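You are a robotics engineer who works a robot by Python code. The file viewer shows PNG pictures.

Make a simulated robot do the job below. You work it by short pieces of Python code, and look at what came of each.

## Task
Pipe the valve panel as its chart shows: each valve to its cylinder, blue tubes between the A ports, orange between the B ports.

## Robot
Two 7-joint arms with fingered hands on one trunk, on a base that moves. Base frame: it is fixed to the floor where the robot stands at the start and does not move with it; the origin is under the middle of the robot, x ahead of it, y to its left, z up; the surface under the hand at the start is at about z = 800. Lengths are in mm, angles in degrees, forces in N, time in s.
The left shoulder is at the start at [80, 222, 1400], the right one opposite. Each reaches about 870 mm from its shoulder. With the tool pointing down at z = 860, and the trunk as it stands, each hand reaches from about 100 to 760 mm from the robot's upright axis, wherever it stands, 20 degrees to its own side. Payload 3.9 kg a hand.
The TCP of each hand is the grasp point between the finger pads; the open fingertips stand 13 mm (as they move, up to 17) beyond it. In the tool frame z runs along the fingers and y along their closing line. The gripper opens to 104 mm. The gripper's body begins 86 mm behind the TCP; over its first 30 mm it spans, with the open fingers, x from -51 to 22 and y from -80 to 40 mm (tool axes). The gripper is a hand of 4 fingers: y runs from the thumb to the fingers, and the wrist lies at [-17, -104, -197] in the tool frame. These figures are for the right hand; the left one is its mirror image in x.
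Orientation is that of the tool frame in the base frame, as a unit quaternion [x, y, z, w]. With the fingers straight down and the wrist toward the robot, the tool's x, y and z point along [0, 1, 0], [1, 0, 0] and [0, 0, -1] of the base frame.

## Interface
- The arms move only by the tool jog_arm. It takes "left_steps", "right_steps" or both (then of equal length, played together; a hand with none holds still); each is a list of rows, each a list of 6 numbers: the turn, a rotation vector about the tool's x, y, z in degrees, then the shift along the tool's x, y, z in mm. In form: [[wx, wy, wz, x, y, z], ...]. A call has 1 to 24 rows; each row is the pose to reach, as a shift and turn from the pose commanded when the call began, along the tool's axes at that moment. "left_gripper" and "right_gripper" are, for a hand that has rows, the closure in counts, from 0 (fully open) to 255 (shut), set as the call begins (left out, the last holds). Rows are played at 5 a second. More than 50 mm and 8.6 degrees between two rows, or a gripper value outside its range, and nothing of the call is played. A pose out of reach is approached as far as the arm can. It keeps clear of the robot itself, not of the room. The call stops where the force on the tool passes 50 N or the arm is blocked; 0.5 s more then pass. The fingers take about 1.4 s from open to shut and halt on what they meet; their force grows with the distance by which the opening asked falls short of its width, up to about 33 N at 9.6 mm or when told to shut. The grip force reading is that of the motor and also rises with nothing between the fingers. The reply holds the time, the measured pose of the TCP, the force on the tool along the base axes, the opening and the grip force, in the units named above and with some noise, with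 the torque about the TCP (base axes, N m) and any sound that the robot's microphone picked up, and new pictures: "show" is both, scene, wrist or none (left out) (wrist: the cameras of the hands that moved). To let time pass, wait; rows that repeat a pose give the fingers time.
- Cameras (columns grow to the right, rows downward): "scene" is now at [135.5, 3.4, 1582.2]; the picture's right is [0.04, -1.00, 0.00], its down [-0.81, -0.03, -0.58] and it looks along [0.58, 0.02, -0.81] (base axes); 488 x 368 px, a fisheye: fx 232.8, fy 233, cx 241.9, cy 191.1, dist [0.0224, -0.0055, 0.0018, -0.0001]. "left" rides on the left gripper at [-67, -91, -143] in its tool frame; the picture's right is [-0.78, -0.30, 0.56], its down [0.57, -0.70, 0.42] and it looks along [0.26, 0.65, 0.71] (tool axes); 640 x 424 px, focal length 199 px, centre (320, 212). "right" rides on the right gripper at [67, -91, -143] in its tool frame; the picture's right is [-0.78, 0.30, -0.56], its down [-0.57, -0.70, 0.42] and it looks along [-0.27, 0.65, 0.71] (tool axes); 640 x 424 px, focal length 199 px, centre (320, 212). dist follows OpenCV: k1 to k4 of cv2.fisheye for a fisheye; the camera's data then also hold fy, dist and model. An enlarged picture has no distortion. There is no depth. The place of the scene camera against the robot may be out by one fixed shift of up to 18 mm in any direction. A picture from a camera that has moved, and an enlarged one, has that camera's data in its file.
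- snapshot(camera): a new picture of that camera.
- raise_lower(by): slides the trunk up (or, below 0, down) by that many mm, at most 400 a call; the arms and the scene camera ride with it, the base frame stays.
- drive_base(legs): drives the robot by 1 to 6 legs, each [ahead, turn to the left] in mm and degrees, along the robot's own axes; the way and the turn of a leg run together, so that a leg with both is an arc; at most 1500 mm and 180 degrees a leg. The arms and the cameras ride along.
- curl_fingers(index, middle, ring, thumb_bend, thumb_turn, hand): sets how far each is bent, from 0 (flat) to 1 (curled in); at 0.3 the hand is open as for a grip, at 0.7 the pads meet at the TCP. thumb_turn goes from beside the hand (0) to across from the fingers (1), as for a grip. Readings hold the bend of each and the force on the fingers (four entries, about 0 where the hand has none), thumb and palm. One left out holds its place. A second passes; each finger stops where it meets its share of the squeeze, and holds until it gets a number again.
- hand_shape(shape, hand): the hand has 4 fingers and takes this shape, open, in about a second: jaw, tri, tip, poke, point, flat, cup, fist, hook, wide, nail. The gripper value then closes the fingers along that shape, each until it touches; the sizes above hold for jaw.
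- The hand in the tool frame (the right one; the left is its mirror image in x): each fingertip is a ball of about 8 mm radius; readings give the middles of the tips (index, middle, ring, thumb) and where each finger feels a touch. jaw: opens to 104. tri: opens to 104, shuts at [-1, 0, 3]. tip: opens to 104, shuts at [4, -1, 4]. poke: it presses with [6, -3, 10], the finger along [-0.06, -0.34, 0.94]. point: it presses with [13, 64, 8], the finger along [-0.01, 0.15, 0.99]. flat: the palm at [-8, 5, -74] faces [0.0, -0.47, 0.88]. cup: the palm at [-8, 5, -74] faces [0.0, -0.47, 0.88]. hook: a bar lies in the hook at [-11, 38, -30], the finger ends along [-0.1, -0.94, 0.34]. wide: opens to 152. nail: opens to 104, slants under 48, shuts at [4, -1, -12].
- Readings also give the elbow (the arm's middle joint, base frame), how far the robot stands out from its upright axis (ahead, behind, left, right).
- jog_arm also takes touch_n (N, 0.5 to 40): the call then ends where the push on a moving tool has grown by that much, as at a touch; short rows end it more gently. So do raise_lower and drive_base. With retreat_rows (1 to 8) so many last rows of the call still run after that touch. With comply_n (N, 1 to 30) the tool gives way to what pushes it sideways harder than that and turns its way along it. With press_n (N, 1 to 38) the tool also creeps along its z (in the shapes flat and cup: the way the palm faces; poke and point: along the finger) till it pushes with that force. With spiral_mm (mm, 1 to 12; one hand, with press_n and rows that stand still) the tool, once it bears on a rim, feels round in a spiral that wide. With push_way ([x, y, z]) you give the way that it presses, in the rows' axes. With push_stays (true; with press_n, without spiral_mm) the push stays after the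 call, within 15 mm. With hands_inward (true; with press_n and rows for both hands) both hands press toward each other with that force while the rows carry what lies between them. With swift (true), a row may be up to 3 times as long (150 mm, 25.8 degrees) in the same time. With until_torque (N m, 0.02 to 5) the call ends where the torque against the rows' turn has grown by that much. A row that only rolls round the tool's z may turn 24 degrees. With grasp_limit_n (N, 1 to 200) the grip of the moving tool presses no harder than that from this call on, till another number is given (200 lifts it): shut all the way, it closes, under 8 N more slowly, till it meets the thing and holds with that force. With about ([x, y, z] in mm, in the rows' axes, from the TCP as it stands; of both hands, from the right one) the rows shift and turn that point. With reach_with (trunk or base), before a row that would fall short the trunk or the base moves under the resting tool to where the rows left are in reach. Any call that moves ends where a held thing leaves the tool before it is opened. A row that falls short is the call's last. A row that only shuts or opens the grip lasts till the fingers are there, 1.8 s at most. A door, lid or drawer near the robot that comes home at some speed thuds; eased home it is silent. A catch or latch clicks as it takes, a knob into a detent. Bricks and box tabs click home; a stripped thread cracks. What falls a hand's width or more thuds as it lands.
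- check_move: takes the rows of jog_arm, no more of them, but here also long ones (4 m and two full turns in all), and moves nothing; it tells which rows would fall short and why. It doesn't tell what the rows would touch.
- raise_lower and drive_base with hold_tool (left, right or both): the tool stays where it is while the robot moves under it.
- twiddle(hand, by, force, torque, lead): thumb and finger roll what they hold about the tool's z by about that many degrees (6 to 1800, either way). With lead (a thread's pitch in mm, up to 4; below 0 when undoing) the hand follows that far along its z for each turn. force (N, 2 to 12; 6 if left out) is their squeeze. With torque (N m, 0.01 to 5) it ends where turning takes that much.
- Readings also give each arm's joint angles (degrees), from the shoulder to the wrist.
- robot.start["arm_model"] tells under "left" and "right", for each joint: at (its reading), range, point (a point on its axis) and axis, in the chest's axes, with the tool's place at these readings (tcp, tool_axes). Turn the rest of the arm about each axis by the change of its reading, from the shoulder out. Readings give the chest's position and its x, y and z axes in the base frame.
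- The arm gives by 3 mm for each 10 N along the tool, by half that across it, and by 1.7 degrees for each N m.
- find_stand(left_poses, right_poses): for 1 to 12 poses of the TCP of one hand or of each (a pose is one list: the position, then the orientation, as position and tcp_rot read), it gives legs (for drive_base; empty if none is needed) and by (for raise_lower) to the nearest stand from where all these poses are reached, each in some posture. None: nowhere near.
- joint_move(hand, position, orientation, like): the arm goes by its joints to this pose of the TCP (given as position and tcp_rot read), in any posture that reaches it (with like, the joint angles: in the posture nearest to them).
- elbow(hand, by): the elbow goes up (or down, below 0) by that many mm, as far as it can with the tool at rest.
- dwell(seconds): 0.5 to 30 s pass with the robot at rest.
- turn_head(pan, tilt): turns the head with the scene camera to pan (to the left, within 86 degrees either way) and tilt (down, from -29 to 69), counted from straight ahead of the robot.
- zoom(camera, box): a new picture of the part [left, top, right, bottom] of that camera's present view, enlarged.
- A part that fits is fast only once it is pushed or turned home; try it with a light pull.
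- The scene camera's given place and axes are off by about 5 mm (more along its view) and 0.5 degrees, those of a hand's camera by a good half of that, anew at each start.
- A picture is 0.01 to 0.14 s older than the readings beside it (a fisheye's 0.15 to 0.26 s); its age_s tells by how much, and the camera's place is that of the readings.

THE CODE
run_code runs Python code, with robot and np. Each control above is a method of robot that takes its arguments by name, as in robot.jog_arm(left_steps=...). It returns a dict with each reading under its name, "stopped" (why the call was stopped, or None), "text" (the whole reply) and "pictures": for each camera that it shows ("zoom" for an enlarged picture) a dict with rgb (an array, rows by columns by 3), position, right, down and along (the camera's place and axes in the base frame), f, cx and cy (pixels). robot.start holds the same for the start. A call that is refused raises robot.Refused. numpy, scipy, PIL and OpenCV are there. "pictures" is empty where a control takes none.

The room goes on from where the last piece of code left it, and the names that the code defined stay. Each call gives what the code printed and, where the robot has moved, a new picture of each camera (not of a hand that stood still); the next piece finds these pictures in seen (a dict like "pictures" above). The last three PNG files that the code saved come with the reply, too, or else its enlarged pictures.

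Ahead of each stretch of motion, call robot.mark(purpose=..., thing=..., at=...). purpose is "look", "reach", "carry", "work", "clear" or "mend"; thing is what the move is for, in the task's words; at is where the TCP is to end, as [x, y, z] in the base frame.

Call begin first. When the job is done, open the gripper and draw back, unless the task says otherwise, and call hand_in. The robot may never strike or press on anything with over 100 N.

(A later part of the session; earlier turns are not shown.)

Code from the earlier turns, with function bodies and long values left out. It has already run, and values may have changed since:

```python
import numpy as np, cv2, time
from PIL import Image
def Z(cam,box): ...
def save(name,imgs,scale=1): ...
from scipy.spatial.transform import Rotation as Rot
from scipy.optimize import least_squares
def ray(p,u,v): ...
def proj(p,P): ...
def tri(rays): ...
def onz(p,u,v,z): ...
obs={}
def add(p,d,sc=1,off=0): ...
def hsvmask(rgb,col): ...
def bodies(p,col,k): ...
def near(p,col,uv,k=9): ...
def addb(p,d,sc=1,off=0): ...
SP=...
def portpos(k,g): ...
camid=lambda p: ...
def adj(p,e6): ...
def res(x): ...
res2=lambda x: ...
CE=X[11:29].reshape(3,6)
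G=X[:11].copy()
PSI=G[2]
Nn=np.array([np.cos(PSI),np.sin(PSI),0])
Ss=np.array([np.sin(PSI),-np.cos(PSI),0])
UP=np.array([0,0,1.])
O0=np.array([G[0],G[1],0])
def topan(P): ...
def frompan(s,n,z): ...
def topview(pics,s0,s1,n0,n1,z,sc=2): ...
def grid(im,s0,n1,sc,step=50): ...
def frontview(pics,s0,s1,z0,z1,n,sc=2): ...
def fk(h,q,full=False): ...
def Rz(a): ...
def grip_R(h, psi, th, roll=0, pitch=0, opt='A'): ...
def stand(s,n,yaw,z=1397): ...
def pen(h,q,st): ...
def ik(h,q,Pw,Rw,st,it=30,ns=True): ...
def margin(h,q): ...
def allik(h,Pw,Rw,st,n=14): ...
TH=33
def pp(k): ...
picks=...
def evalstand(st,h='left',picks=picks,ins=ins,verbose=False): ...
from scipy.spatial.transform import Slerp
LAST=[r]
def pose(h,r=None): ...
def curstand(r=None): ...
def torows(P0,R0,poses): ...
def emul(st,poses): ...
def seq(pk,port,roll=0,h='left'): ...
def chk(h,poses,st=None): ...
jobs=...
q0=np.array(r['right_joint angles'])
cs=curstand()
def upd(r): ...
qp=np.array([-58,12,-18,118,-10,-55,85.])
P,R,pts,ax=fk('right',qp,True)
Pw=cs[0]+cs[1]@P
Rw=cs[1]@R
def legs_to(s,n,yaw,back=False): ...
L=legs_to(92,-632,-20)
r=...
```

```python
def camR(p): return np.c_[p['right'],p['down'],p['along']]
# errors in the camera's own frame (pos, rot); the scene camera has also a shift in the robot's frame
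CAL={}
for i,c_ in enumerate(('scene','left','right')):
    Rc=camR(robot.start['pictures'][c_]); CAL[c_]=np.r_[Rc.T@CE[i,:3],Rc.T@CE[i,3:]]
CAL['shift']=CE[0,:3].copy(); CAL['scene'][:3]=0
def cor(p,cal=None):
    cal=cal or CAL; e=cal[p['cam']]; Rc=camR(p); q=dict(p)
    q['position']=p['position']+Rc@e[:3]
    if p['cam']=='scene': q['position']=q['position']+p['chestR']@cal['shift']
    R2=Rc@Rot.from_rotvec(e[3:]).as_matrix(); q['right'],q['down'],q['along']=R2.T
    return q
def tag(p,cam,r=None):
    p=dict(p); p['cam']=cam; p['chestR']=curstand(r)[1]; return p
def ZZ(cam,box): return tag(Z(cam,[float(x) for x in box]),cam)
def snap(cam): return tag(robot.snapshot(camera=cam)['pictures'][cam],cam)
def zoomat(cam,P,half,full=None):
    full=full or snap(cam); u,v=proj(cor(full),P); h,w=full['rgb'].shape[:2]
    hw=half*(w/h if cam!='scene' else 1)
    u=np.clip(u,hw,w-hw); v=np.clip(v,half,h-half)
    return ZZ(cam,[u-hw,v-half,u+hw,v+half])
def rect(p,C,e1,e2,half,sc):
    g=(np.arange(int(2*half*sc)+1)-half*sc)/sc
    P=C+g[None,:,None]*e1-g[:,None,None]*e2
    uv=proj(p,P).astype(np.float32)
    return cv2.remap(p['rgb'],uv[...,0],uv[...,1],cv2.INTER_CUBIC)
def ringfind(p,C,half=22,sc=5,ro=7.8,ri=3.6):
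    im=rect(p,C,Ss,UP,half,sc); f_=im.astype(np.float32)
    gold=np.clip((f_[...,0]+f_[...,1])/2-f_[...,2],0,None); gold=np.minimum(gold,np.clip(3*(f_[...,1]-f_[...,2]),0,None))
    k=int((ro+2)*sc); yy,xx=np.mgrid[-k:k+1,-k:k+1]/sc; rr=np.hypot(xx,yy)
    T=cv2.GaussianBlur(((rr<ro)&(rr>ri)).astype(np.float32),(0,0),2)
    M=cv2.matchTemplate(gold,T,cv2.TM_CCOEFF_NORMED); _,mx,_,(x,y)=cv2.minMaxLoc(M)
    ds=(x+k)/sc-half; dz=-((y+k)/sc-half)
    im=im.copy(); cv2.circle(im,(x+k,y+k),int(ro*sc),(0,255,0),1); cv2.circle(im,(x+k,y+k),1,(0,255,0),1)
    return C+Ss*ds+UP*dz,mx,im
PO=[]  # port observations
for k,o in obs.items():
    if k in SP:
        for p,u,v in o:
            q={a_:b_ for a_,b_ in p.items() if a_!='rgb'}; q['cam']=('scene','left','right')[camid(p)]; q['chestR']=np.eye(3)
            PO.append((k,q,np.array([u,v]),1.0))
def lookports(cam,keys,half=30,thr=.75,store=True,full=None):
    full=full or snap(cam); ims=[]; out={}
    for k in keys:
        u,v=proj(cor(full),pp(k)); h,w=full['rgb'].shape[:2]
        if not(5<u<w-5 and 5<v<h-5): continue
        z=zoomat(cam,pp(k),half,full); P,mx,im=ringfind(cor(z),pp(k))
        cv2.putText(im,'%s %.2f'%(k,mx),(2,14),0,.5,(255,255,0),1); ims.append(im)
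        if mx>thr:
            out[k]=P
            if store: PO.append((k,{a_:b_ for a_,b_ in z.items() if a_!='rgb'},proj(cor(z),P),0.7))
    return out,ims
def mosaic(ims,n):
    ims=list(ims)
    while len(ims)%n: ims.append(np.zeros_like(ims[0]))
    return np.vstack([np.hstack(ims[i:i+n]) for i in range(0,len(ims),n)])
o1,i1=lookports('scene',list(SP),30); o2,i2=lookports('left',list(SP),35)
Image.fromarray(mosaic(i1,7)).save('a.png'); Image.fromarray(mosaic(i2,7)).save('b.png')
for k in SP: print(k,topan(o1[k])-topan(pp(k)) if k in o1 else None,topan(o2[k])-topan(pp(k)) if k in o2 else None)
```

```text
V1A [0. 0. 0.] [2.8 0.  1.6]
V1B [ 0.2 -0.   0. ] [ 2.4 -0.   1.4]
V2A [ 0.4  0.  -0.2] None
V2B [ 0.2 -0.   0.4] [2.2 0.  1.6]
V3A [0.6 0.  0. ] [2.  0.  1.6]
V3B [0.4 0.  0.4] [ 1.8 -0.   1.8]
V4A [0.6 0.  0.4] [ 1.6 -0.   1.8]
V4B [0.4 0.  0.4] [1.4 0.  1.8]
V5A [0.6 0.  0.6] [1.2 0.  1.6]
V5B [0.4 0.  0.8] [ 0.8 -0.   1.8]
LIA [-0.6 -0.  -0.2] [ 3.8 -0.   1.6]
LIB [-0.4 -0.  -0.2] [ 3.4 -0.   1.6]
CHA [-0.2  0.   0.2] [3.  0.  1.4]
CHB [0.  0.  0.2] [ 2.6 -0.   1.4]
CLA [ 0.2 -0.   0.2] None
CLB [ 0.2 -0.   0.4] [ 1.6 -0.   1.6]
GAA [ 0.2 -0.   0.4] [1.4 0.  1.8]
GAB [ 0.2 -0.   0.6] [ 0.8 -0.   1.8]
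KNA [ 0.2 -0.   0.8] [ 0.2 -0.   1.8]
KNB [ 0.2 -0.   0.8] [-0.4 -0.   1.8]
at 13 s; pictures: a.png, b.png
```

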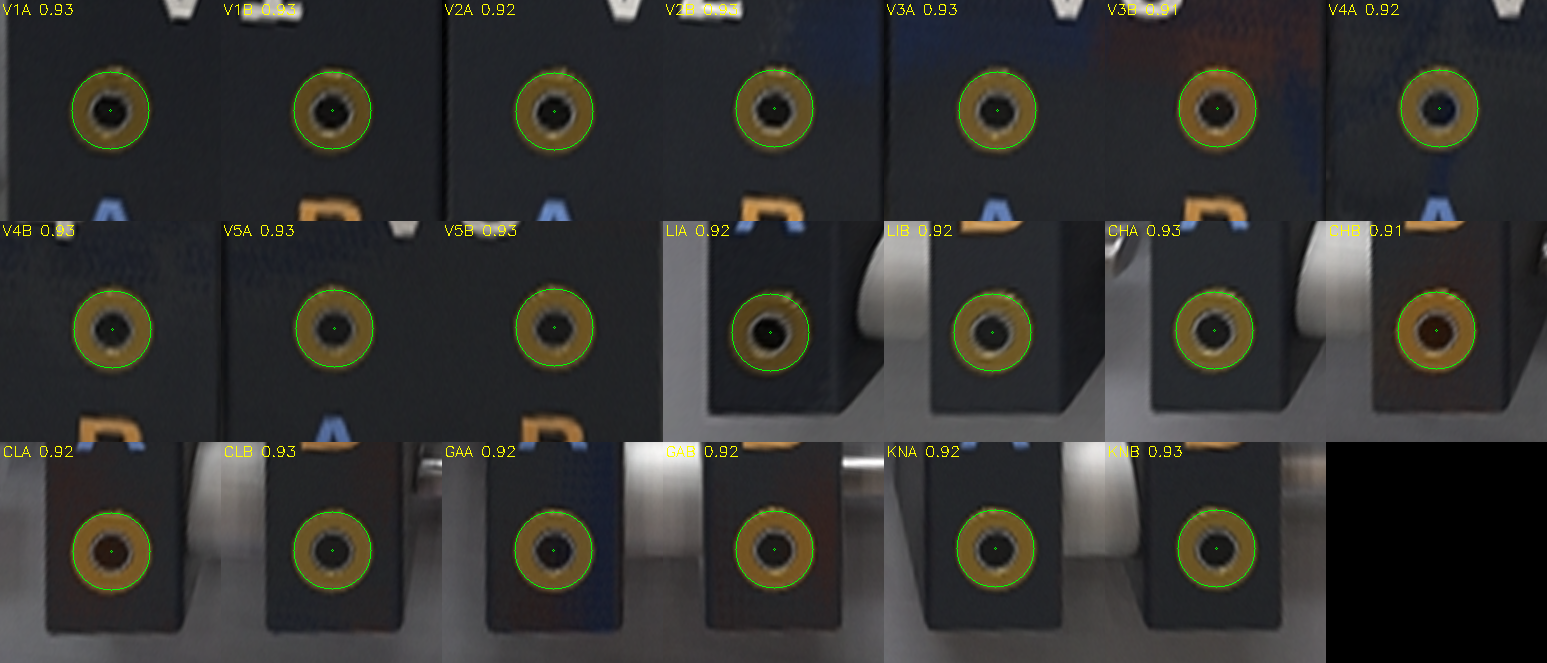

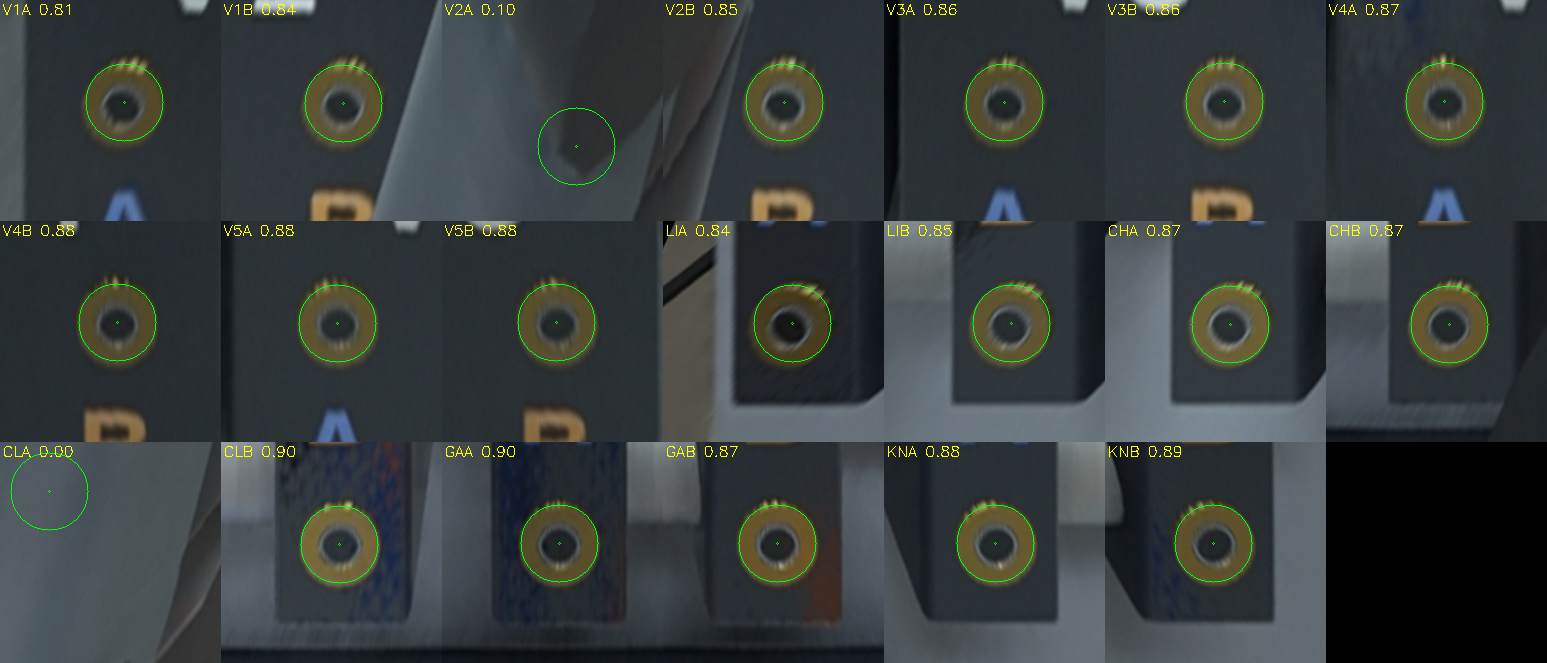

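```python
def refit(extra=None):
    global G,CAL,PSI,Nn,Ss,O0
    ids={}; vid=[]
    for k,p,uv,sg in PO:
        key=(p['cam'],)+tuple(np.round(p['position']/3).astype(int)); vid.append(ids.setdefault(key,len(ids)))
    def un(x): return x[:11],{'scene':x[11:17],'left':x[17:23],'right':x[23:29],'shift':x[29:32]}
    def rs(x):
        g,cal=un(x); r_=[]; dv=x[32:].reshape(-1,3)
        for (k,p,uv,sg),i in zip(PO,vid): r_+=list((proj(cor(p,cal),portpos(k,g)+dv[i])-uv)/max(sg,.25*p['f']/np.linalg.norm(p['position']-portpos(k,g))))
        for c_,sp,sr in(('scene',3,.5),('left',2,.35),('right',2,.35)): r_+=list(cal[c_][:3]/sp)+list(cal[c_][3:]/np.radians(sr))
        r_+=list(cal['shift']/10)+[(g[5]-90)/.05,(g[7]-150)/.1,g[10]/.3]+list(dv.ravel()/.4)
        if extra: r_+=list(extra(g,cal))
        return np.array(r_)
    so=least_squares(rs,np.r_[G,CAL['scene'],CAL['left'],CAL['right'],CAL['shift'],np.zeros(3*len(ids))],x_scale='jac',loss='soft_l1')
    G,CAL=un(so.x.copy()); sd=np.sqrt(np.diag(np.linalg.inv(so.jac.T@so.jac)))
    PSI=G[2]; Nn=np.array([np.cos(PSI),np.sin(PSI),0]); Ss=np.array([np.sin(PSI),-np.cos(PSI),0]); O0=np.array([G[0],G[1],0])
    print('G',G,round(np.degrees(PSI),2),'sd',sd[[0,1,3]],'rms',np.sqrt(np.mean(so.fun**2)).round(2))
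    print({c_:(CAL[c_][:3].round(1).tolist(),np.degrees(CAL[c_][3:]).round(2).tolist()) for c_ in CAL})
refit()
from scipy.interpolate import PchipInterpolator, CubicSpline
def mkpath(P0,R0,wps,v=42,w=8.2,ease=True):
    Ps=[P0]+[p for p,_ in wps]; Rs=[R0]+[R for _,R in wps]
    an=lambda A,B: np.degrees(np.linalg.norm(Rot.from_matrix(A.T@B).as_rotvec()))
    T=np.cumsum([0]+[max(np.linalg.norm(Ps[i+1]-Ps[i])/v,an(Rs[i],Rs[i+1])/w,1e-3) for i in range(len(wps))])
    ip=PchipInterpolator(T,np.array([topan(p) for p in Ps])); sl=Slerp(T,Rot.from_matrix(Rs))
    tt=np.linspace(0,T[-1],400); PP=np.array([frompan(*x) for x in ip(tt)]); RR=sl(tt)
    dd=np.maximum(np.linalg.norm(np.diff(PP,axis=0),axis=1)/v,np.degrees((RR[:-1].inv()*RR[1:]).magnitude())/w)
    cu=np.r_[0,np.cumsum(dd)]; tot=cu[-1]
    if ease and tot>1.5:
        n=int(np.ceil(tot+.9)); st_=np.ones(n); st_[0]=.6; st_[-1]=.5
    else: n=max(1,int(np.ceil(tot))); st_=np.ones(n)
    u=np.cumsum(st_)/st_.sum()*tot; ts=np.clip(np.interp(u,cu,tt),0,T[-1])
    return [(frompan(*ip(t)),sl(t).as_matrix()) for t in ts]
def go(h,wps,grip=None,v=42,w=8.2,check=True,hold=0,**kw):
    P0,R0=pose(h); path=mkpath(P0,R0,wps,v,w); path+=[path[-1]]*hold
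    if check:
        k=int(np.ceil(len(path)/24)); c_=chk(h,path[::-1][::k][::-1])
        if c_!='ok': print('CHECK:',c_); raise RuntimeError('not in reach')
    k=int(np.ceil(len(path)/24)); m=int(np.ceil(len(path)/k))
    for i in range(0,len(path),m):
        P0,R0=pose(h); a_={h+'_steps':torows(P0,R0,path[i:i+m])}
        if grip is not None: a_[h+'_gripper']=int(grip)
        r=upd(robot.jog_arm(**a_,**kw))
        if r['stopped']: break
    return r
def state(h,r=None):
    r=r or LAST[0]; P,R=pose(h,r); F=np.array(r[h+'_ft_force'])
    print('t',r['t'],'tcp',topan(P),'F(s,n,z)',np.array([F@Ss,F@Nn,F[2]]),'w',r[h+'_gripper_width'],'gf',r[h+'_grip_force'],'ff',r[h+'_finger forces'])
    print('  tips',r[h+'_fingertips'],'q',np.round(r[h+'_joint angles']).astype(int),'elbow',topan(r[h+'_elbow']))
    for l in r['text'].split('\n'):
        if not l.startswith(('left_','right_','t:','trunk travel','robot x','stands out','chest ','head pan')): print('  |',l)
# plug model: body radius, body length, pin radius, pin length
PD=[8.,24.,3.2,12.]
ang=np.linspace(0,2*np.pi,28,endpoint=False)
def axis_of(psi,pit): return (Rz(psi)@Nn)*np.cos(np.radians(pit))+UP*np.sin(np.radians(pit))
def hull(p,C,a_,r_,t0,t1):
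    e1=np.cross(a_,UP); e1/=np.linalg.norm(e1); e2=np.cross(a_,e1); ci=r_*(np.cos(ang)[:,None]*e1+np.sin(ang)[:,None]*e2)
    uv=proj(p,np.r_[C+a_*t0+ci,C+a_*t1+ci]); idx=cv2.convexHull(uv.astype(np.float32),returnPoints=False)[:,0]
    return uv[idx]
def sdist(H,pts):
    E=np.roll(H,-1,0)-H; L_=np.linalg.norm(E,axis=1); k=L_>1e-6; Nv=np.c_[E[k,1],-E[k,0]]/L_[k,None]
    if ((H.mean(0)-H[k][0])@Nv[0])>0: Nv=-Nv
    return (pts@Nv.T-(H[k]*Nv).sum(1)).max(1)
def contour(m):
    cs_,_=cv2.findContours(cv2.resize(m,None,fx=2,fy=2,interpolation=cv2.INTER_NEAREST),cv2.RETR_EXTERNAL,cv2.CHAIN_APPROX_NONE)
    pts=(np.vstack([c_[:,0] for c_ in cs_])+.5)/2-.5
    return pts[::max(1,len(pts)//150)]
def plugmasks(p,C,a_,col):
    px=p['f']/((C-p['position'])@p['along']); k=int(px*6.5)|1
    m=hsvmask(p['rgb'],col).astype(np.uint8); m=cv2.morphologyEx(m,cv2.MORPH_CLOSE,np.ones((3,3),np.uint8))
    mo=cv2.morphologyEx(m,cv2.MORPH_OPEN,cv2.getStructuringElement(cv2.MORPH_ELLIPSE,(k,k)))
    def pick(mm,uv,lim):
        n,l,s_,ce=cv2.connectedComponentsWithStats(mm); c_=[i for i in range(1,n) if s_[i,4]>6*px*px and np.linalg.norm(ce[i]-uv)<lim*px]
        if not c_: return None,None
        i=min(c_,key=lambda i:np.linalg.norm(ce[i]-uv)); return (l==i).astype(np.uint8),ce[i]
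    mb,cb=pick(mo,proj(p,C),25)
    if mb is None: return None,None,px
    mb=cv2.dilate(mb,cv2.getStructuringElement(cv2.MORPH_ELLIPSE,(int(px*2.5)|1,)*2))&m
    g=hsvmask(p['rgb'],'G').astype(np.uint8); g=cv2.morphologyEx(g,cv2.MORPH_CLOSE,cv2.getStructuringElement(cv2.MORPH_ELLIPSE,(int(px*2)|1,)*2))
    g=cv2.morphologyEx(g,cv2.MORPH_OPEN,cv2.getStructuringElement(cv2.MORPH_ELLIPSE,(int(px*2)|1,)*2))
    mg,_=pick(g,cb+proj(p,C+a_*19)-proj(p,C),16)
    return mb,mg,px
def fitplug(pics,col,C0,psi0,pit0=0,zsd=.3,psd=.5,prior=None,dims=False,name=None):
    pics=[cor(p) for p in pics]; D=[]
    for p in pics:
        mb,mg,px=plugmasks(p,C0,axis_of(psi0,pit0),col)
        if mb is not None: D.append((p,contour(mb),contour(mg) if mg is not None else np.zeros((0,2)),px))
    assert D,'plug not seen'
    def rs(x,sc):
        C=x[:3]; a_=axis_of(x[3],x[4]); d_=x[5:] if dims else PD; r_=[]
        for p,cb,cg,px in D:
            for pts,H in((cb,hull(p,C,a_,d_[0],-d_[1]/2,d_[1]/2)),(cg,hull(p,C,a_,d_[2],d_[1]/2,d_[1]/2+d_[3]))):
                if len(pts):
                    e=sdist(H,pts)/px; s_=np.where(e>0,2*sc,sc)
                    r_+=list(np.sign(e)*s_*np.sqrt(np.log1p((e/s_)**2))/.3*np.sqrt(12/len(pts)))
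        r_+=[(C[2]-C0[2])/zsd,(x[4]-pit0)/psd]
        if prior: r_+=list(prior(C,a_))
        return np.array(r_)
    x=np.r_[C0,psi0,pit0,PD if dims else []]
    for sc in(6,1.5,.4): so=least_squares(rs,x,args=(sc,),diff_step=None,x_scale=1.); x=so.x
    C=x[:3]; a_=axis_of(x[3],x[4]); d_=x[5:] if dims else PD; ims=[]
    for p,cb,cg,px in D:
        im=p['rgb'].copy()
        for H in(hull(p,C,a_,d_[0],-d_[1]/2,d_[1]/2),hull(p,C,a_,d_[2],d_[1]/2,d_[1]/2+d_[3])): cv2.polylines(im,[np.round(H*16).astype(np.int32)],True,(0,255,0),1,cv2.LINE_AA,4)
        ims.append(im)
    if name: save(name,ims)
    return C,x[3],x[4],(x[5:] if dims else so.cost)
C0=frompan(219,-80,808); fs=snap('scene'); fl=snap('left')
C,psi,pit,d_=fitplug([zoomat('scene',C0,30,fs),zoomat('left',C0,30,fl)],'O',C0,-88,zsd=5,dims=True,name='a.png'); print(topan(C),psi,pit,d_)
C0=frompan(133,-305,808)
C1,psi1,pit,d_=fitplug([zoomat('scene',C0,30,fs),zoomat('left',C0,35,fl)],'B',C0,180,zsd=5,dims=True,name='b.png'); print(topan(C1),psi1,pit,d_)
```

```text
G [744.6 204.2   0.4 855.4 975.4  90.   21.  150.   40.  -30.   -0.1] 21.62 sd [2.2 2.1 2.3] rms 0.55
{'scene': ([-0.1, 1.1, 0.1], [-0.11, 0.09, 0.33]), 'left': ([1.5, 0.5, 1.3], [-0.12, 0.17, -0.13]), 'right': ([1.1, -1.0, -2.2], [0.53, 0.25, 0.07]), 'shift': ([3.8, 18.2, -11.5], [])}
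[219.2 -78.1 806.6] -86.81846687506541 -0.07807316529042836 [ 6.8 22.8  2.7 10.5]
[ 132.9 -305.4  809.8] 182.15538828038484 0.006181405134165313 [ 6.8 22.2  2.7 12. ]
at 13 s; pictures: a.png, b.png
```

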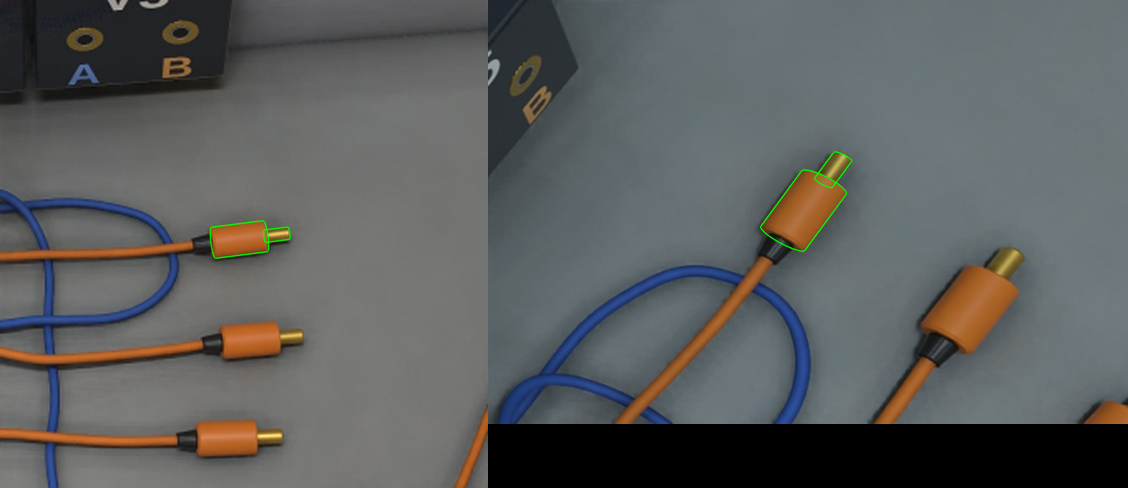

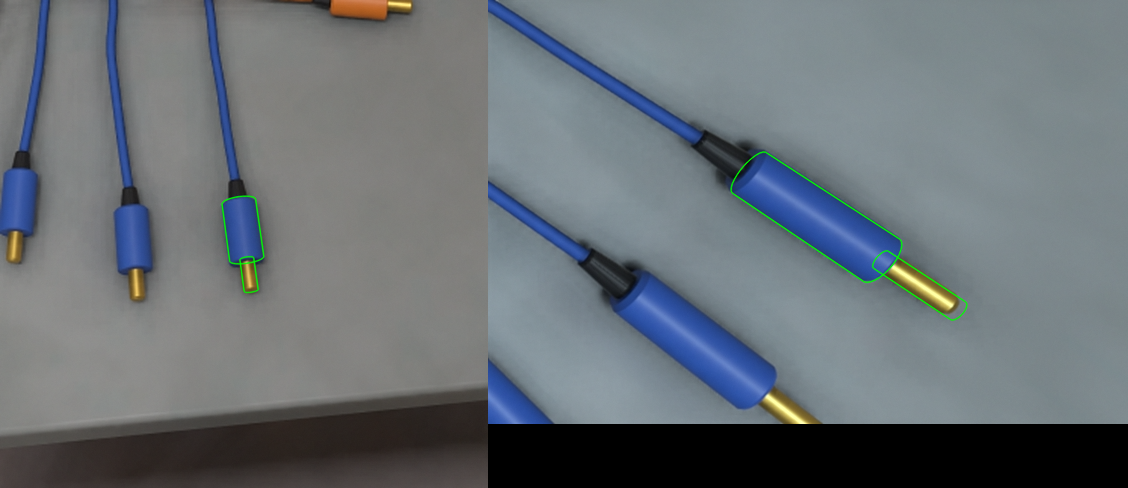

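```python
PD=[6.85,22.6,2.75,10.5]
Cp,psip=C.copy(),psi
Rg=grip_R('left',psip,TH)
robot.mark(purpose='reach',thing='orange tube plug for V5 B',at=Cp.tolist())
P0,R0=pose('left')
Rm=Slerp([0,1],Rot.from_matrix([R0,Rg]))(.65).as_matrix()
r=go('left',[(frompan(170,-105,1000),Rm),(Cp+UP*45-axis_of(psip,0)*5,Rg)],grip=175)
state('left')
fs=snap('scene'); fl=snap('left')
zs=zoomat('scene',pose('left')[0]+UP*20,40,fs); zl=ZZ('left',[215,170,425,330])
save('a.png',[zs,zl],1.3); save('b.png',[ZZ('scene',[100,30,280,140])])
```

```text
t 16.4 tcp [214.  -76.3 852.7] F(s,n,z) [ 0.2 -0.7  0.1] w 32.2 gf 0.1 ff [0.0, 0.0, 0.0, 0.0, 0.1, 0.1]
  tips [[-9.4, 23.2, 4.4], [10.8, -3.2, -45.4], [30.4, -6.7, -53.3], [-0.8, -25.5, 3.7]] q [ 15  36 -55  97  -9 -44 110] elbow [-201.5 -346.2 1075.4]
  | left joints allow a turn about the tool's z of: [350.0, -140.0]
at 16 s; pictures: scene, left, a.png, b.png
```

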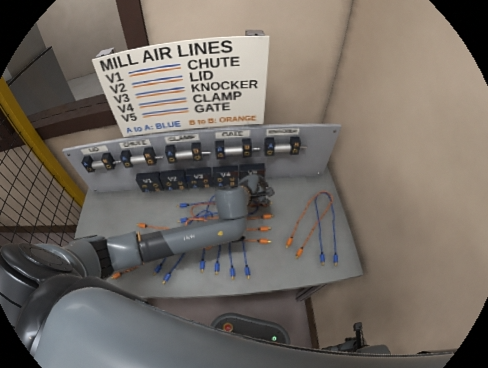

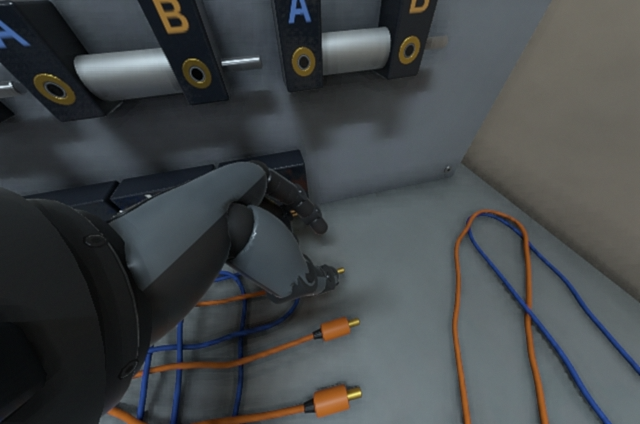

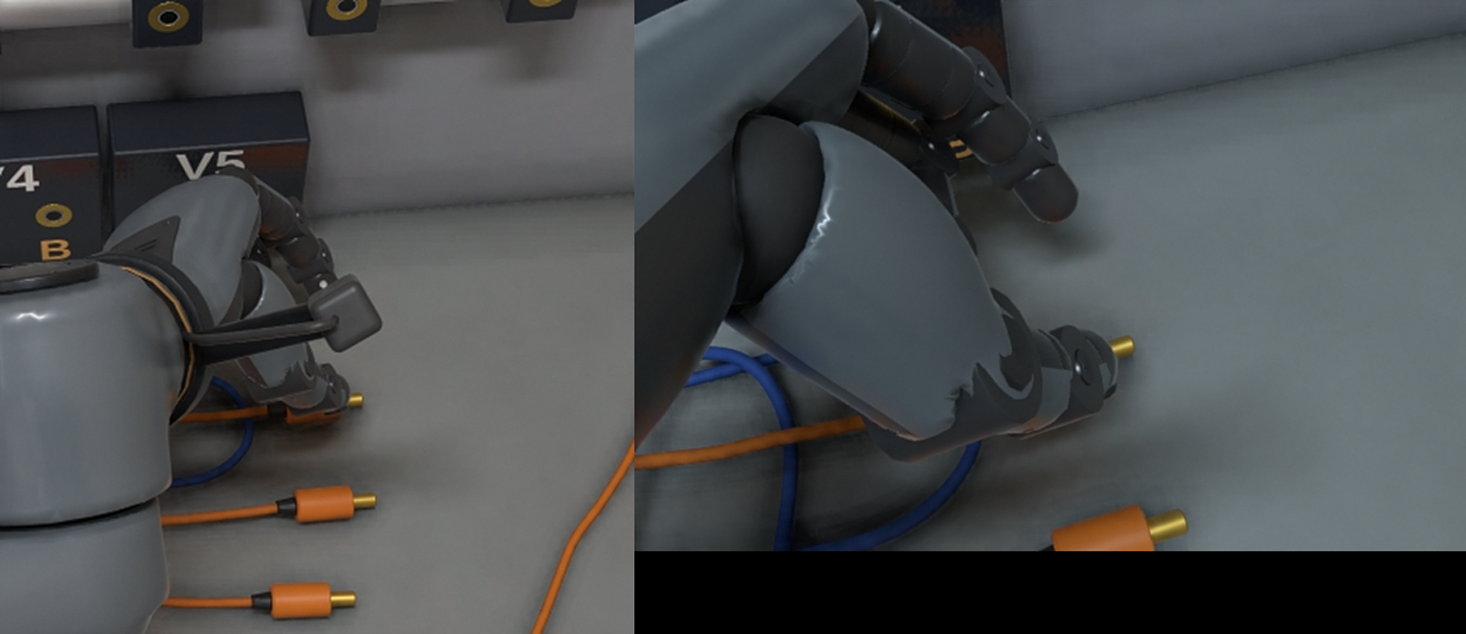

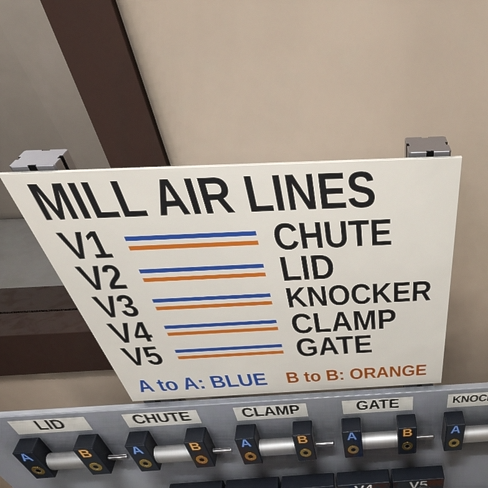

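```python
TH=35
def gframe(h):
    sg=1 if h=='left' else -1
    y=np.array([-7.7*sg,30,0.8]); y/=np.linalg.norm(y); x=np.cross(y,[0,0,1.]); x/=np.linalg.norm(x)
    return np.c_[x,y,np.cross(x,y)],np.array([-4.6*sg,-1,3.9])
def gpose(h,C,psi,th=None,roll=0,pitch=0):
    F,c_=gframe(h); R=grip_R(h,psi,th or TH,roll,pitch)@F.T
    return C-R@c_,R
def tips(h,r=None):
    r=r or LAST[0]; P,R=pose(h,r); return P+np.array(r[h+'_fingertips'])@R.T
o,ims=lookports('left',['GAA','GAB','KNA','KNB','CLB'],40); print({k:topan(v)-topan(pp(k)) for k,v in o.items()})
refit()
C,psi,pit,cst=fitplug([zoomat('left',frompan(217,-129,807),45)],'O',frompan(217,-129,807),-88,name='b.png'); print('O3b from hand cam',topan(C),psi)
C,psi,pit,cst=fitplug([zoomat('scene',frompan(217,-129,807),30)],'O',frompan(217,-129,807),-88); print('O3b from scene',topan(C),psi)
Cg=Cp.copy(); Cg[2]=808; Cg-=axis_of(psip,0)*1
r=go('left',[gpose('left',Cg+UP*9,psip)],v=20); state('left')
r=go('left',[gpose('left',Cg-UP*4,psip)],v=2,touch_n=2.5); state('left')
print([topan(t) for t in tips('left')])
zs=zoomat('scene',pose('left')[0],30); zl=ZZ('left',[260,200,380,300])
save('a.png',[zs,zl],1.3)
```

```text
{'GAA': array([ 0.4, -0. , -0.4]), 'GAB': array([ 0.2,  0. , -0.4]), 'KNA': array([ 0. ,  0. , -0.4]), 'KNB': array([ 0. ,  0. , -0.4])}
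G [745.1 203.8   0.4 855.3 975.3  90.   21.  150.   40.  -30.   -0.1] 21.62 sd [1.7 0.9 1.4] rms 0.54
{'scene': ([0.1, 1.2, -0.0], [-0.08, 0.09, 0.33]), 'left': ([2.0, 0.3, 1.2], [-0.09, 0.14, -0.13]), 'right': ([1.3, -0.8, -1.9], [0.53, 0.27, 0.08]), 'shift': ([4.0, 17.9, -11.8], [])}
O3b from hand cam [ 216.3 -128.5  807.1] -88.6856721799058
O3b from scene [ 217.4 -128.1  807. ] -89.82618818175911
t 17.6 tcp [211.8 -79.6 817.1] F(s,n,z) [0.4 0.  0.3] w 32.2 gf 0.0 ff [0.0, 0.0, 0.1, 0.0, 0.1, 0.0]
  tips [[-9.4, 23.2, 4.4], [10.8, -3.2, -45.4], [30.4, -6.7, -53.3], [-0.8, -25.5, 3.7]] q [ 11  28 -52  91 -12 -48 118] elbow [-175.7 -372.6 1054.9]
  | left joints allow a turn about the tool's z of: [360.0, -130.0]
STOPPED: stopped in row 7 (left hand): the force on the tool changed by as much as was asked; the commanded pose now lies on the row's line, as far along as the tool got
t 19.4 tcp [214.  -80.3 811.7] F(s,n,z) [-0.1 -0.4  0.5] w 32.2 gf 0.1 ff [0.8, 0.0, 0.1, 0.0, 0.1, 0.0]
  tips [[-9.4, 23.2, 4.4], [10.8, -3.2, -45.4], [30.4, -6.7, -53.3], [-0.8, -25.5, 3.7]] q [ 12  28 -52  89 -13 -48 119] elbow [-171.7 -371.8 1055.6]
  | left joints allow a turn about the tool's z of: [360.0, -130.0]
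  | stopped in row 7 (left hand): the force on the tool changed by as much as was asked; the commanded pose now lies on the row's line, as far along as the tool got
[array([217.5, -55.1, 810.6]), array([180.4, -89.1, 843. ]), array([161.6, -98.6, 838.8]), array([ 223.6, -104.2,  812.2])]
at 19 s; pictures: scene, left, b.png, a.png
```

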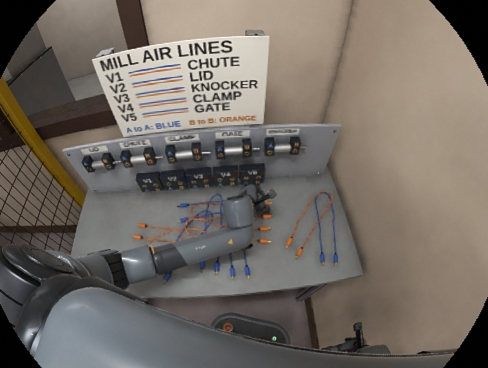

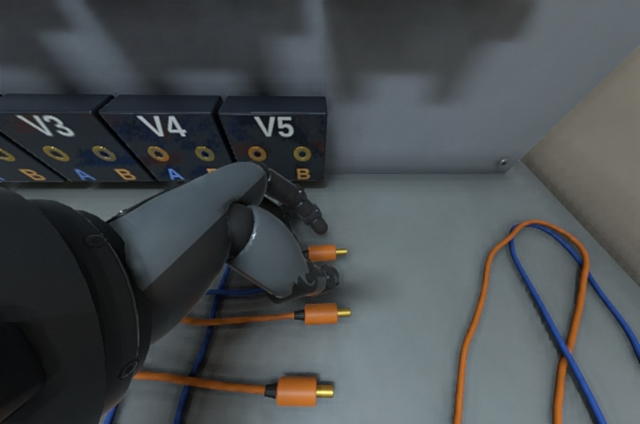

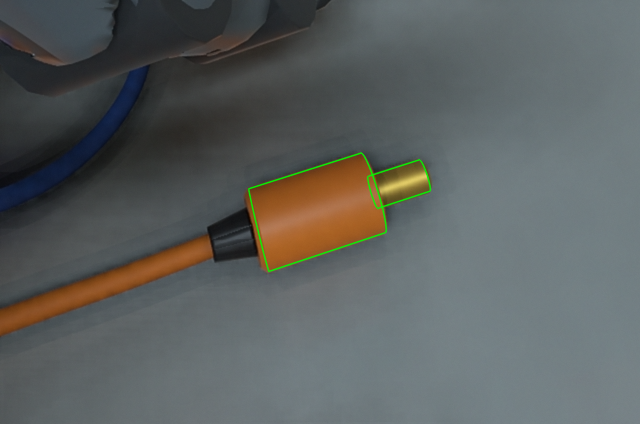

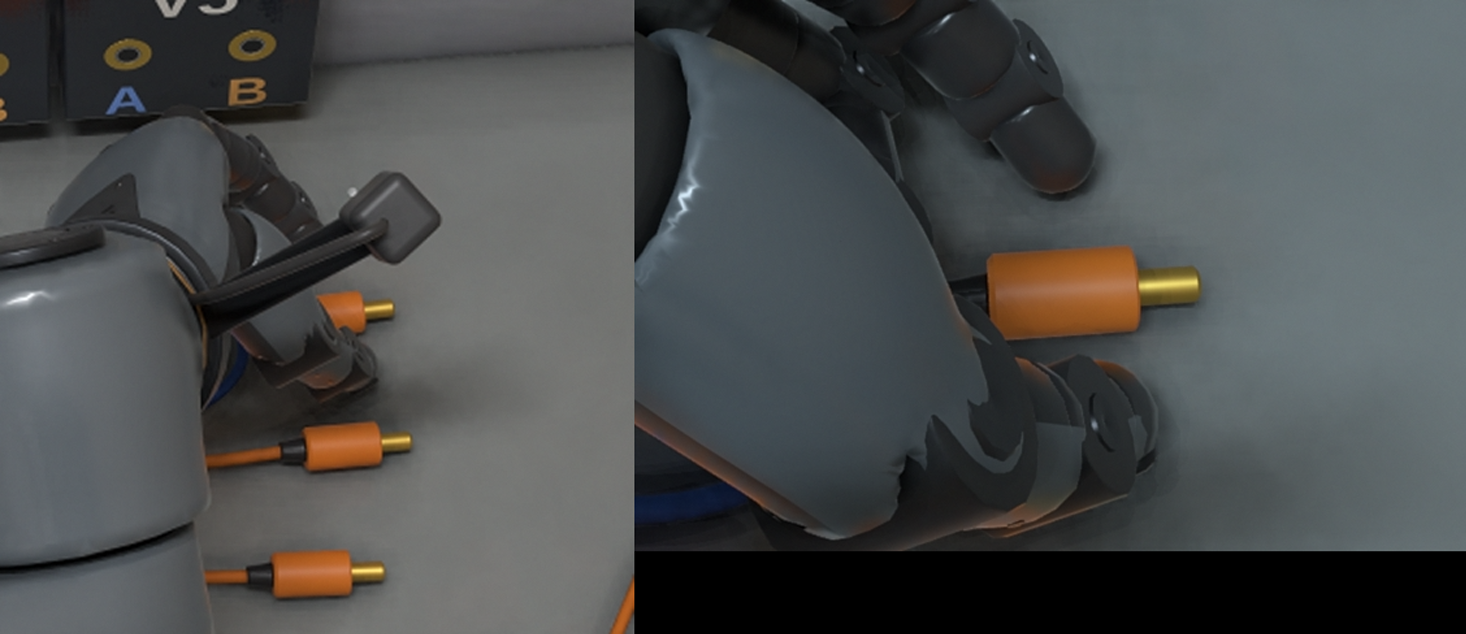

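```python
def relerr(h,Pt,Rt):
    P,R=pose(h); return topan(P)-topan(Pt),np.degrees(Rot.from_matrix(R@Rt.T).as_rotvec())@np.c_[Ss,Nn,UP]
print(relerr('left',*gpose('left',Cg,psip)))
print(r['text'])
fl=snap('left'); fs=snap('scene')
C,psi,pit,d_=fitplug([zoomat('scene',Cp,30,fs),zoomat('left',Cp,36,fl)],'O',Cp,psip,zsd=5,psd=3,dims=True,name='a.png'); print(topan(C),psi,pit,d_)
Cb=frompan(217,-129,807)
C2,psi2,pit,d_=fitplug([zoomat('scene',Cb,30,fs),zoomat('left',Cb,36,fl)],'O',Cb,-88,zsd=5,psd=3,dims=True); print(topan(C2),psi2,pit,d_)
def drawtips(p,h):
    p=cor(p); im=p['rgb'].copy()
    for t in tips(h)[[0,3]]:
        u,v=proj(p,t); cv2.circle(im,(int(u),int(v)),int(8*p['f']/((t-p['position'])@p['along'])),(0,255,0),1)
    return im
save('b.png',[drawtips(zoomat('scene',Cp,30,fs),'left'),drawtips(zoomat('left',Cp,45,fl),'left')],1.3)
o,ims=lookports('left',['V3A','V3B','V4A','V5A','V5B'],36); print({k:topan(v)-topan(pp(k)) for k,v in o.items()})
```

```text
(array([ 2.4, -1.3,  3.2]), array([ 0.1, -0.3, -0.1]))
t: 19.4
left_position: [749.3, -24.7, 811.7]
left_tcp_rot: [0.406, 0.862, -0.184, 0.241]
left_ft_force: [-0.4, -0.1, 0.5]
left_wrist_torque: [0.02, 0.02, 0.0]
left_gripper_width: 32.2
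left_grip_force: 0.1
left_shape: tip
left_bend: [0.58, 0.93, 0.95, 0.59, 1.0]
left_finger forces: [0.8, 0.0, 0.1, 0.0, 0.1, 0.0]
left_fingertips: [[-9.4, 23.2, 4.4], [10.8, -3.2, -45.4], [30.4, -6.7, -53.3], [-0.8, -25.5, 3.7]]
left_touch: [[-4.0, 24.8, 13.2], -, -, -]
left_joint angles: [11.6, 28.4, -52.5, 89.4, -12.8, -47.7, 119.1]
left_elbow: [336.2, 226.4, 1055.6]
right_position: [348.7, -365.9, 732.4]
right_tcp_rot: [0.955, 0.155, -0.003, -0.251]
right_ft_force: [0.9, -0.3, 0.6]
right_wrist_torque: [-0.04, -0.04, -0.01]
right_gripper_width: 103.6
right_grip_force: 0.0
right_shape: jaw
right_bend: [0.3, 0.3, 0.3, 0.3, 0.98]
right_finger forces: [0.0, 0.1, 0.0, 0.0, 0.0, 0.0]
right_fingertips: [[12.1, 58.9, 2.8], [-10.9, 60.0, 4.7], [-35.2, 60.4, -0.2], [0.3, -59.9, 1.4]]
right_joint angles: [-57.7, 15.3, -19.5, 118.2, -9.8, -54.7, 88.6]
right_elbow: [28.6, -373.4, 1142.8]
left joints allow a turn about the tool's z of: [360.0, -130.0]
trunk travel left (down, up): [-762.0, 178.0]
robot x, y, heading: [194.2, -113.7, 1.7]
stands out: [599.0, 248.0, 416.0, 347.0]
chest position: [196.9, -113.8, 1308.0]
chest axes: [[0.9995, 0.03, 0.0001], [-0.03, 0.9995, 0.0], [-0.0001, 0.0, 1.0]]
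head pan, tilt: [15.1, 54.9]
stopped in row 7 (left hand): the force on the tool changed by as much as was asked; the commanded pose now lies on the row's line, as far along as the tool got
[218.1 -84.4 816.7] -88.62112772427527 2.8068111238265305 [ 6.5 22.9  2.7 10.1]
[ 215.9 -130.   810.8] -89.01286947657923 -0.22574494374935852 [ 6.8 24.2  2.8 10.3]
{'V3A': array([-2.2, -0. , -2.2]), 'V3B': array([-1.8,  0. , -2.2]), 'V4A': array([-1.4, -0. , -2.2]), 'V5A': array([-0.8,  0. , -2. ]), 'V5B': array([-0.6,  0. , -2.2])}
at 19 s; pictures: a.png, b.png
```

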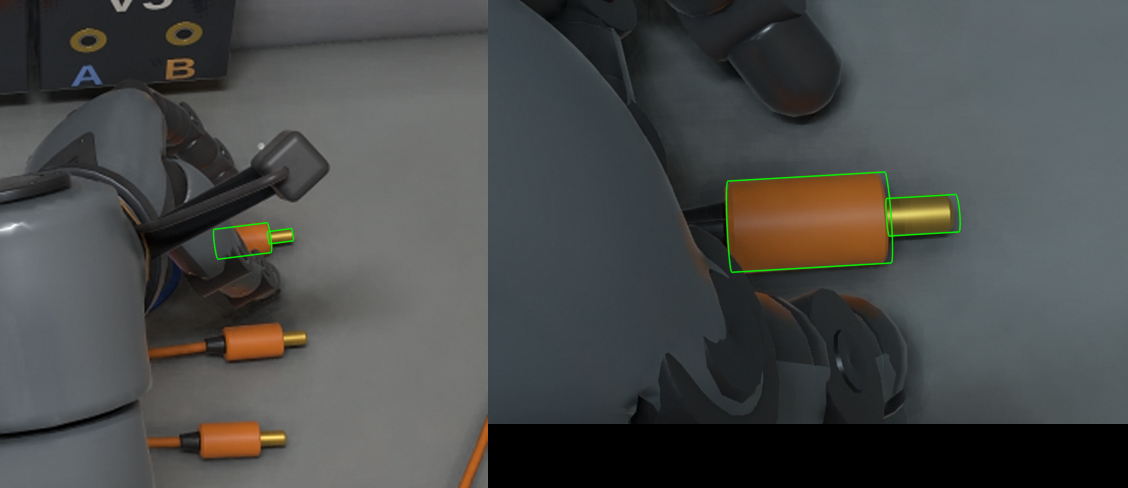

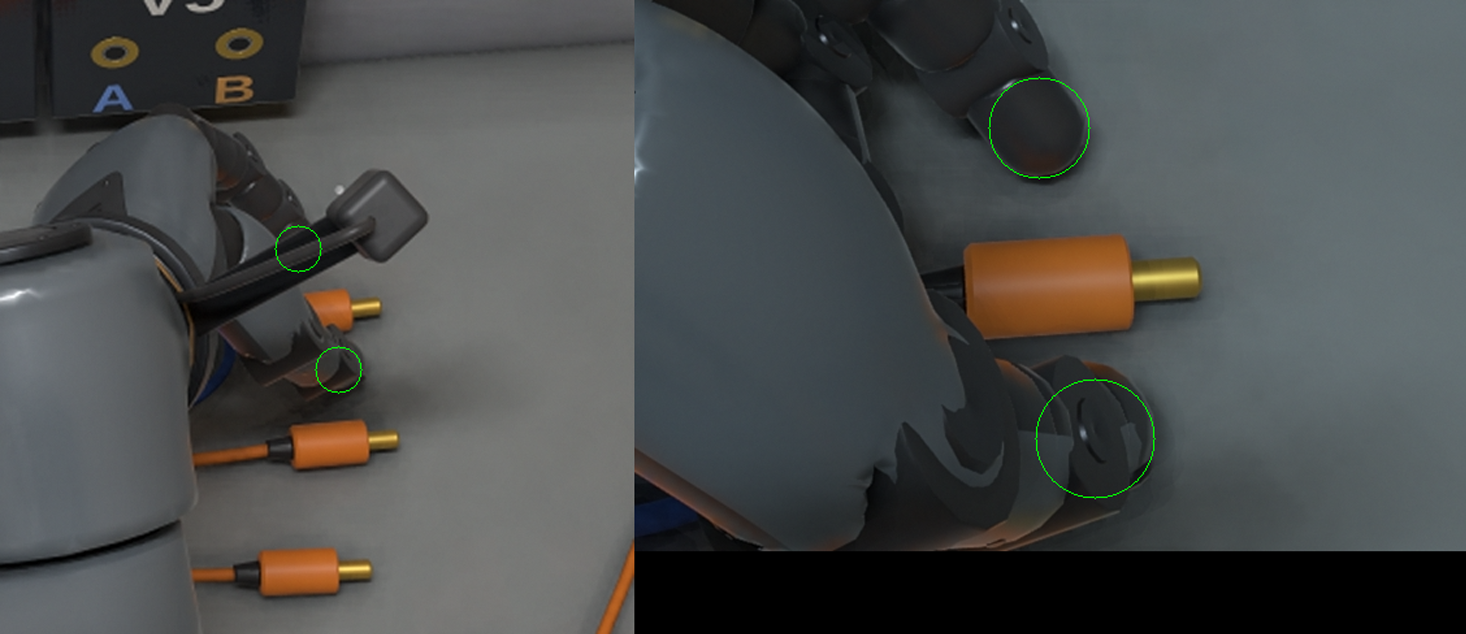

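```python
refit()
C,psi,pit,d_=fitplug([zoomat('left',Cp,36,fl)],'O',np.r_[Cp[:2],807],psip); print(topan(C),psi)
Cg=np.r_[C[:2],811.3]-axis_of(psi,0)*1.5
r=go('left',[gpose('left',Cg,psip)],v=5); state('left')
r=upd(robot.jog_arm(left_steps=[[0]*6]*2,left_gripper=255,grasp_limit_n=15)); state('left'); print(r.get('left_touch'))
za=ZZ('left',[260,200,380,300])
save('a.png',[za],1.3)
```

```text
G [744.1 202.6   0.4 855.3 975.5  90.   21.  150.   40.  -29.9  -0.2] 21.61 sd [1.4 0.9 1.3] rms 0.56
{'scene': ([-0.4, 1.0, 0.1], [-0.13, 0.1, 0.34]), 'left': ([3.1, 0.4, 0.2], [-0.09, 0.15, -0.12]), 'right': ([2.0, -0.5, -2.7], [0.44, 0.28, 0.05]), 'shift': ([3.2, 16.5, -11.2], [])}
[218.8 -79.  807.1] -87.25116802957714
t 20.1 tcp [210.3 -78.9 811.5] F(s,n,z) [0.5 0.5 2. ] w 30.1 gf 0.0 ff [2.0, 0.0, 0.0, 0.1, 0.1, 0.0]
  tips [[-9.2, 22.7, 4.7], [10.8, -3.2, -45.4], [30.4, -6.7, -53.3], [-0.8, -25.5, 3.7]] q [ 11  28 -52  90 -13 -48 119] elbow [-174.5 -372.5 1052.9]
  | left joints allow a turn about the tool's z of: [360.0, -130.0]
t 21.2 tcp [210.  -79.1 811.6] F(s,n,z) [0.  0.  0.8] w 6.0 gf 5.6 ff [1.4, 0.1, 0.1, 0.0, 2.5, 0.1]
  tips [[-8.5, 9.9, 5.0], [10.8, -3.2, -45.4], [30.4, -6.7, -53.3], [-1.1, -16.0, 3.6]] q [ 11  29 -52  90 -13 -49 119] elbow [-174.5 -372.5 1052.9]
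  | left joints allow a turn about the tool's z of: [360.0, -130.0]
[[-5.0, 3.8, 5.2], None, None, [1.9, -12.5, 9.5]]
at 21 s; pictures: scene, left, a.png
```

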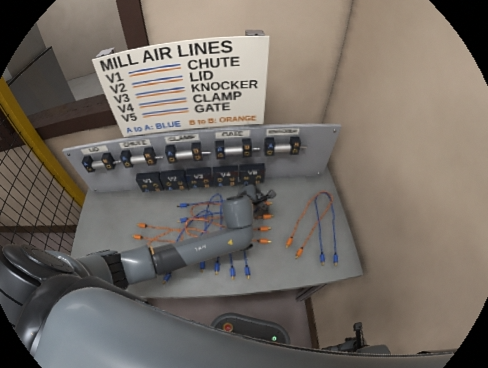

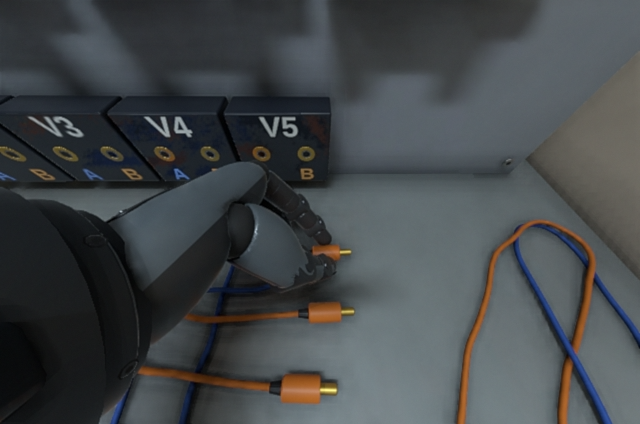

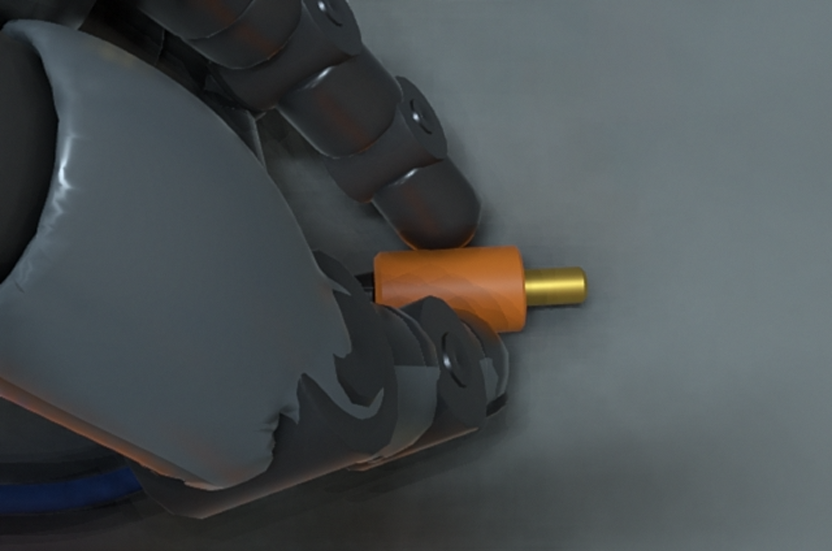

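```python
def touches(h,r=None):
    r=r or LAST[0]; P,R=pose(h,r); T=r.get(h+'_touch')
    return [None if t is None else topan(P+R@np.array(t,float)).round(1).tolist() for t in T] if T else None
print(touches('left'),[topan(t) for t in tips('left')[[0,3]]])
r=upd(robot.dwell(seconds=0.6)); state('left'); print(r.get('left_touch'),touches('left'),r['left_bend'])
```

```text
[[215.8, -73.7, 809.7], None, None, [217.4, -91.0, 804.2]] [array([216.7, -66.8, 811. ]), array([217.4, -93.8, 811.2])]
t 22.8 tcp [209.9 -79.1 811.5] F(s,n,z) [ 0.2 -0.2  1.9] w 9.4 gf 6.7 ff [5.8, 0.1, 0.0, 0.1, 6.4, 0.0]
  tips [[-8.1, 9.1, 3.8], [11.4, -1.9, -57.2], [29.7, -4.8, -64.1], [-0.1, -14.5, 2.7]] q [ 11  29 -52  90 -13 -49 119] elbow [-174.5 -372.5 1052.9]
[[-4.8, 4.7, 4.6], None, None, [-0.5, -7.7, 4.4]] [[214.9, -73.0, 809.8], None, None, [214.9, -86.1, 809.1]] [0.7, 1.0, 1.0, 0.66, 1.0]
at 23 s; pictures: scene, left
```

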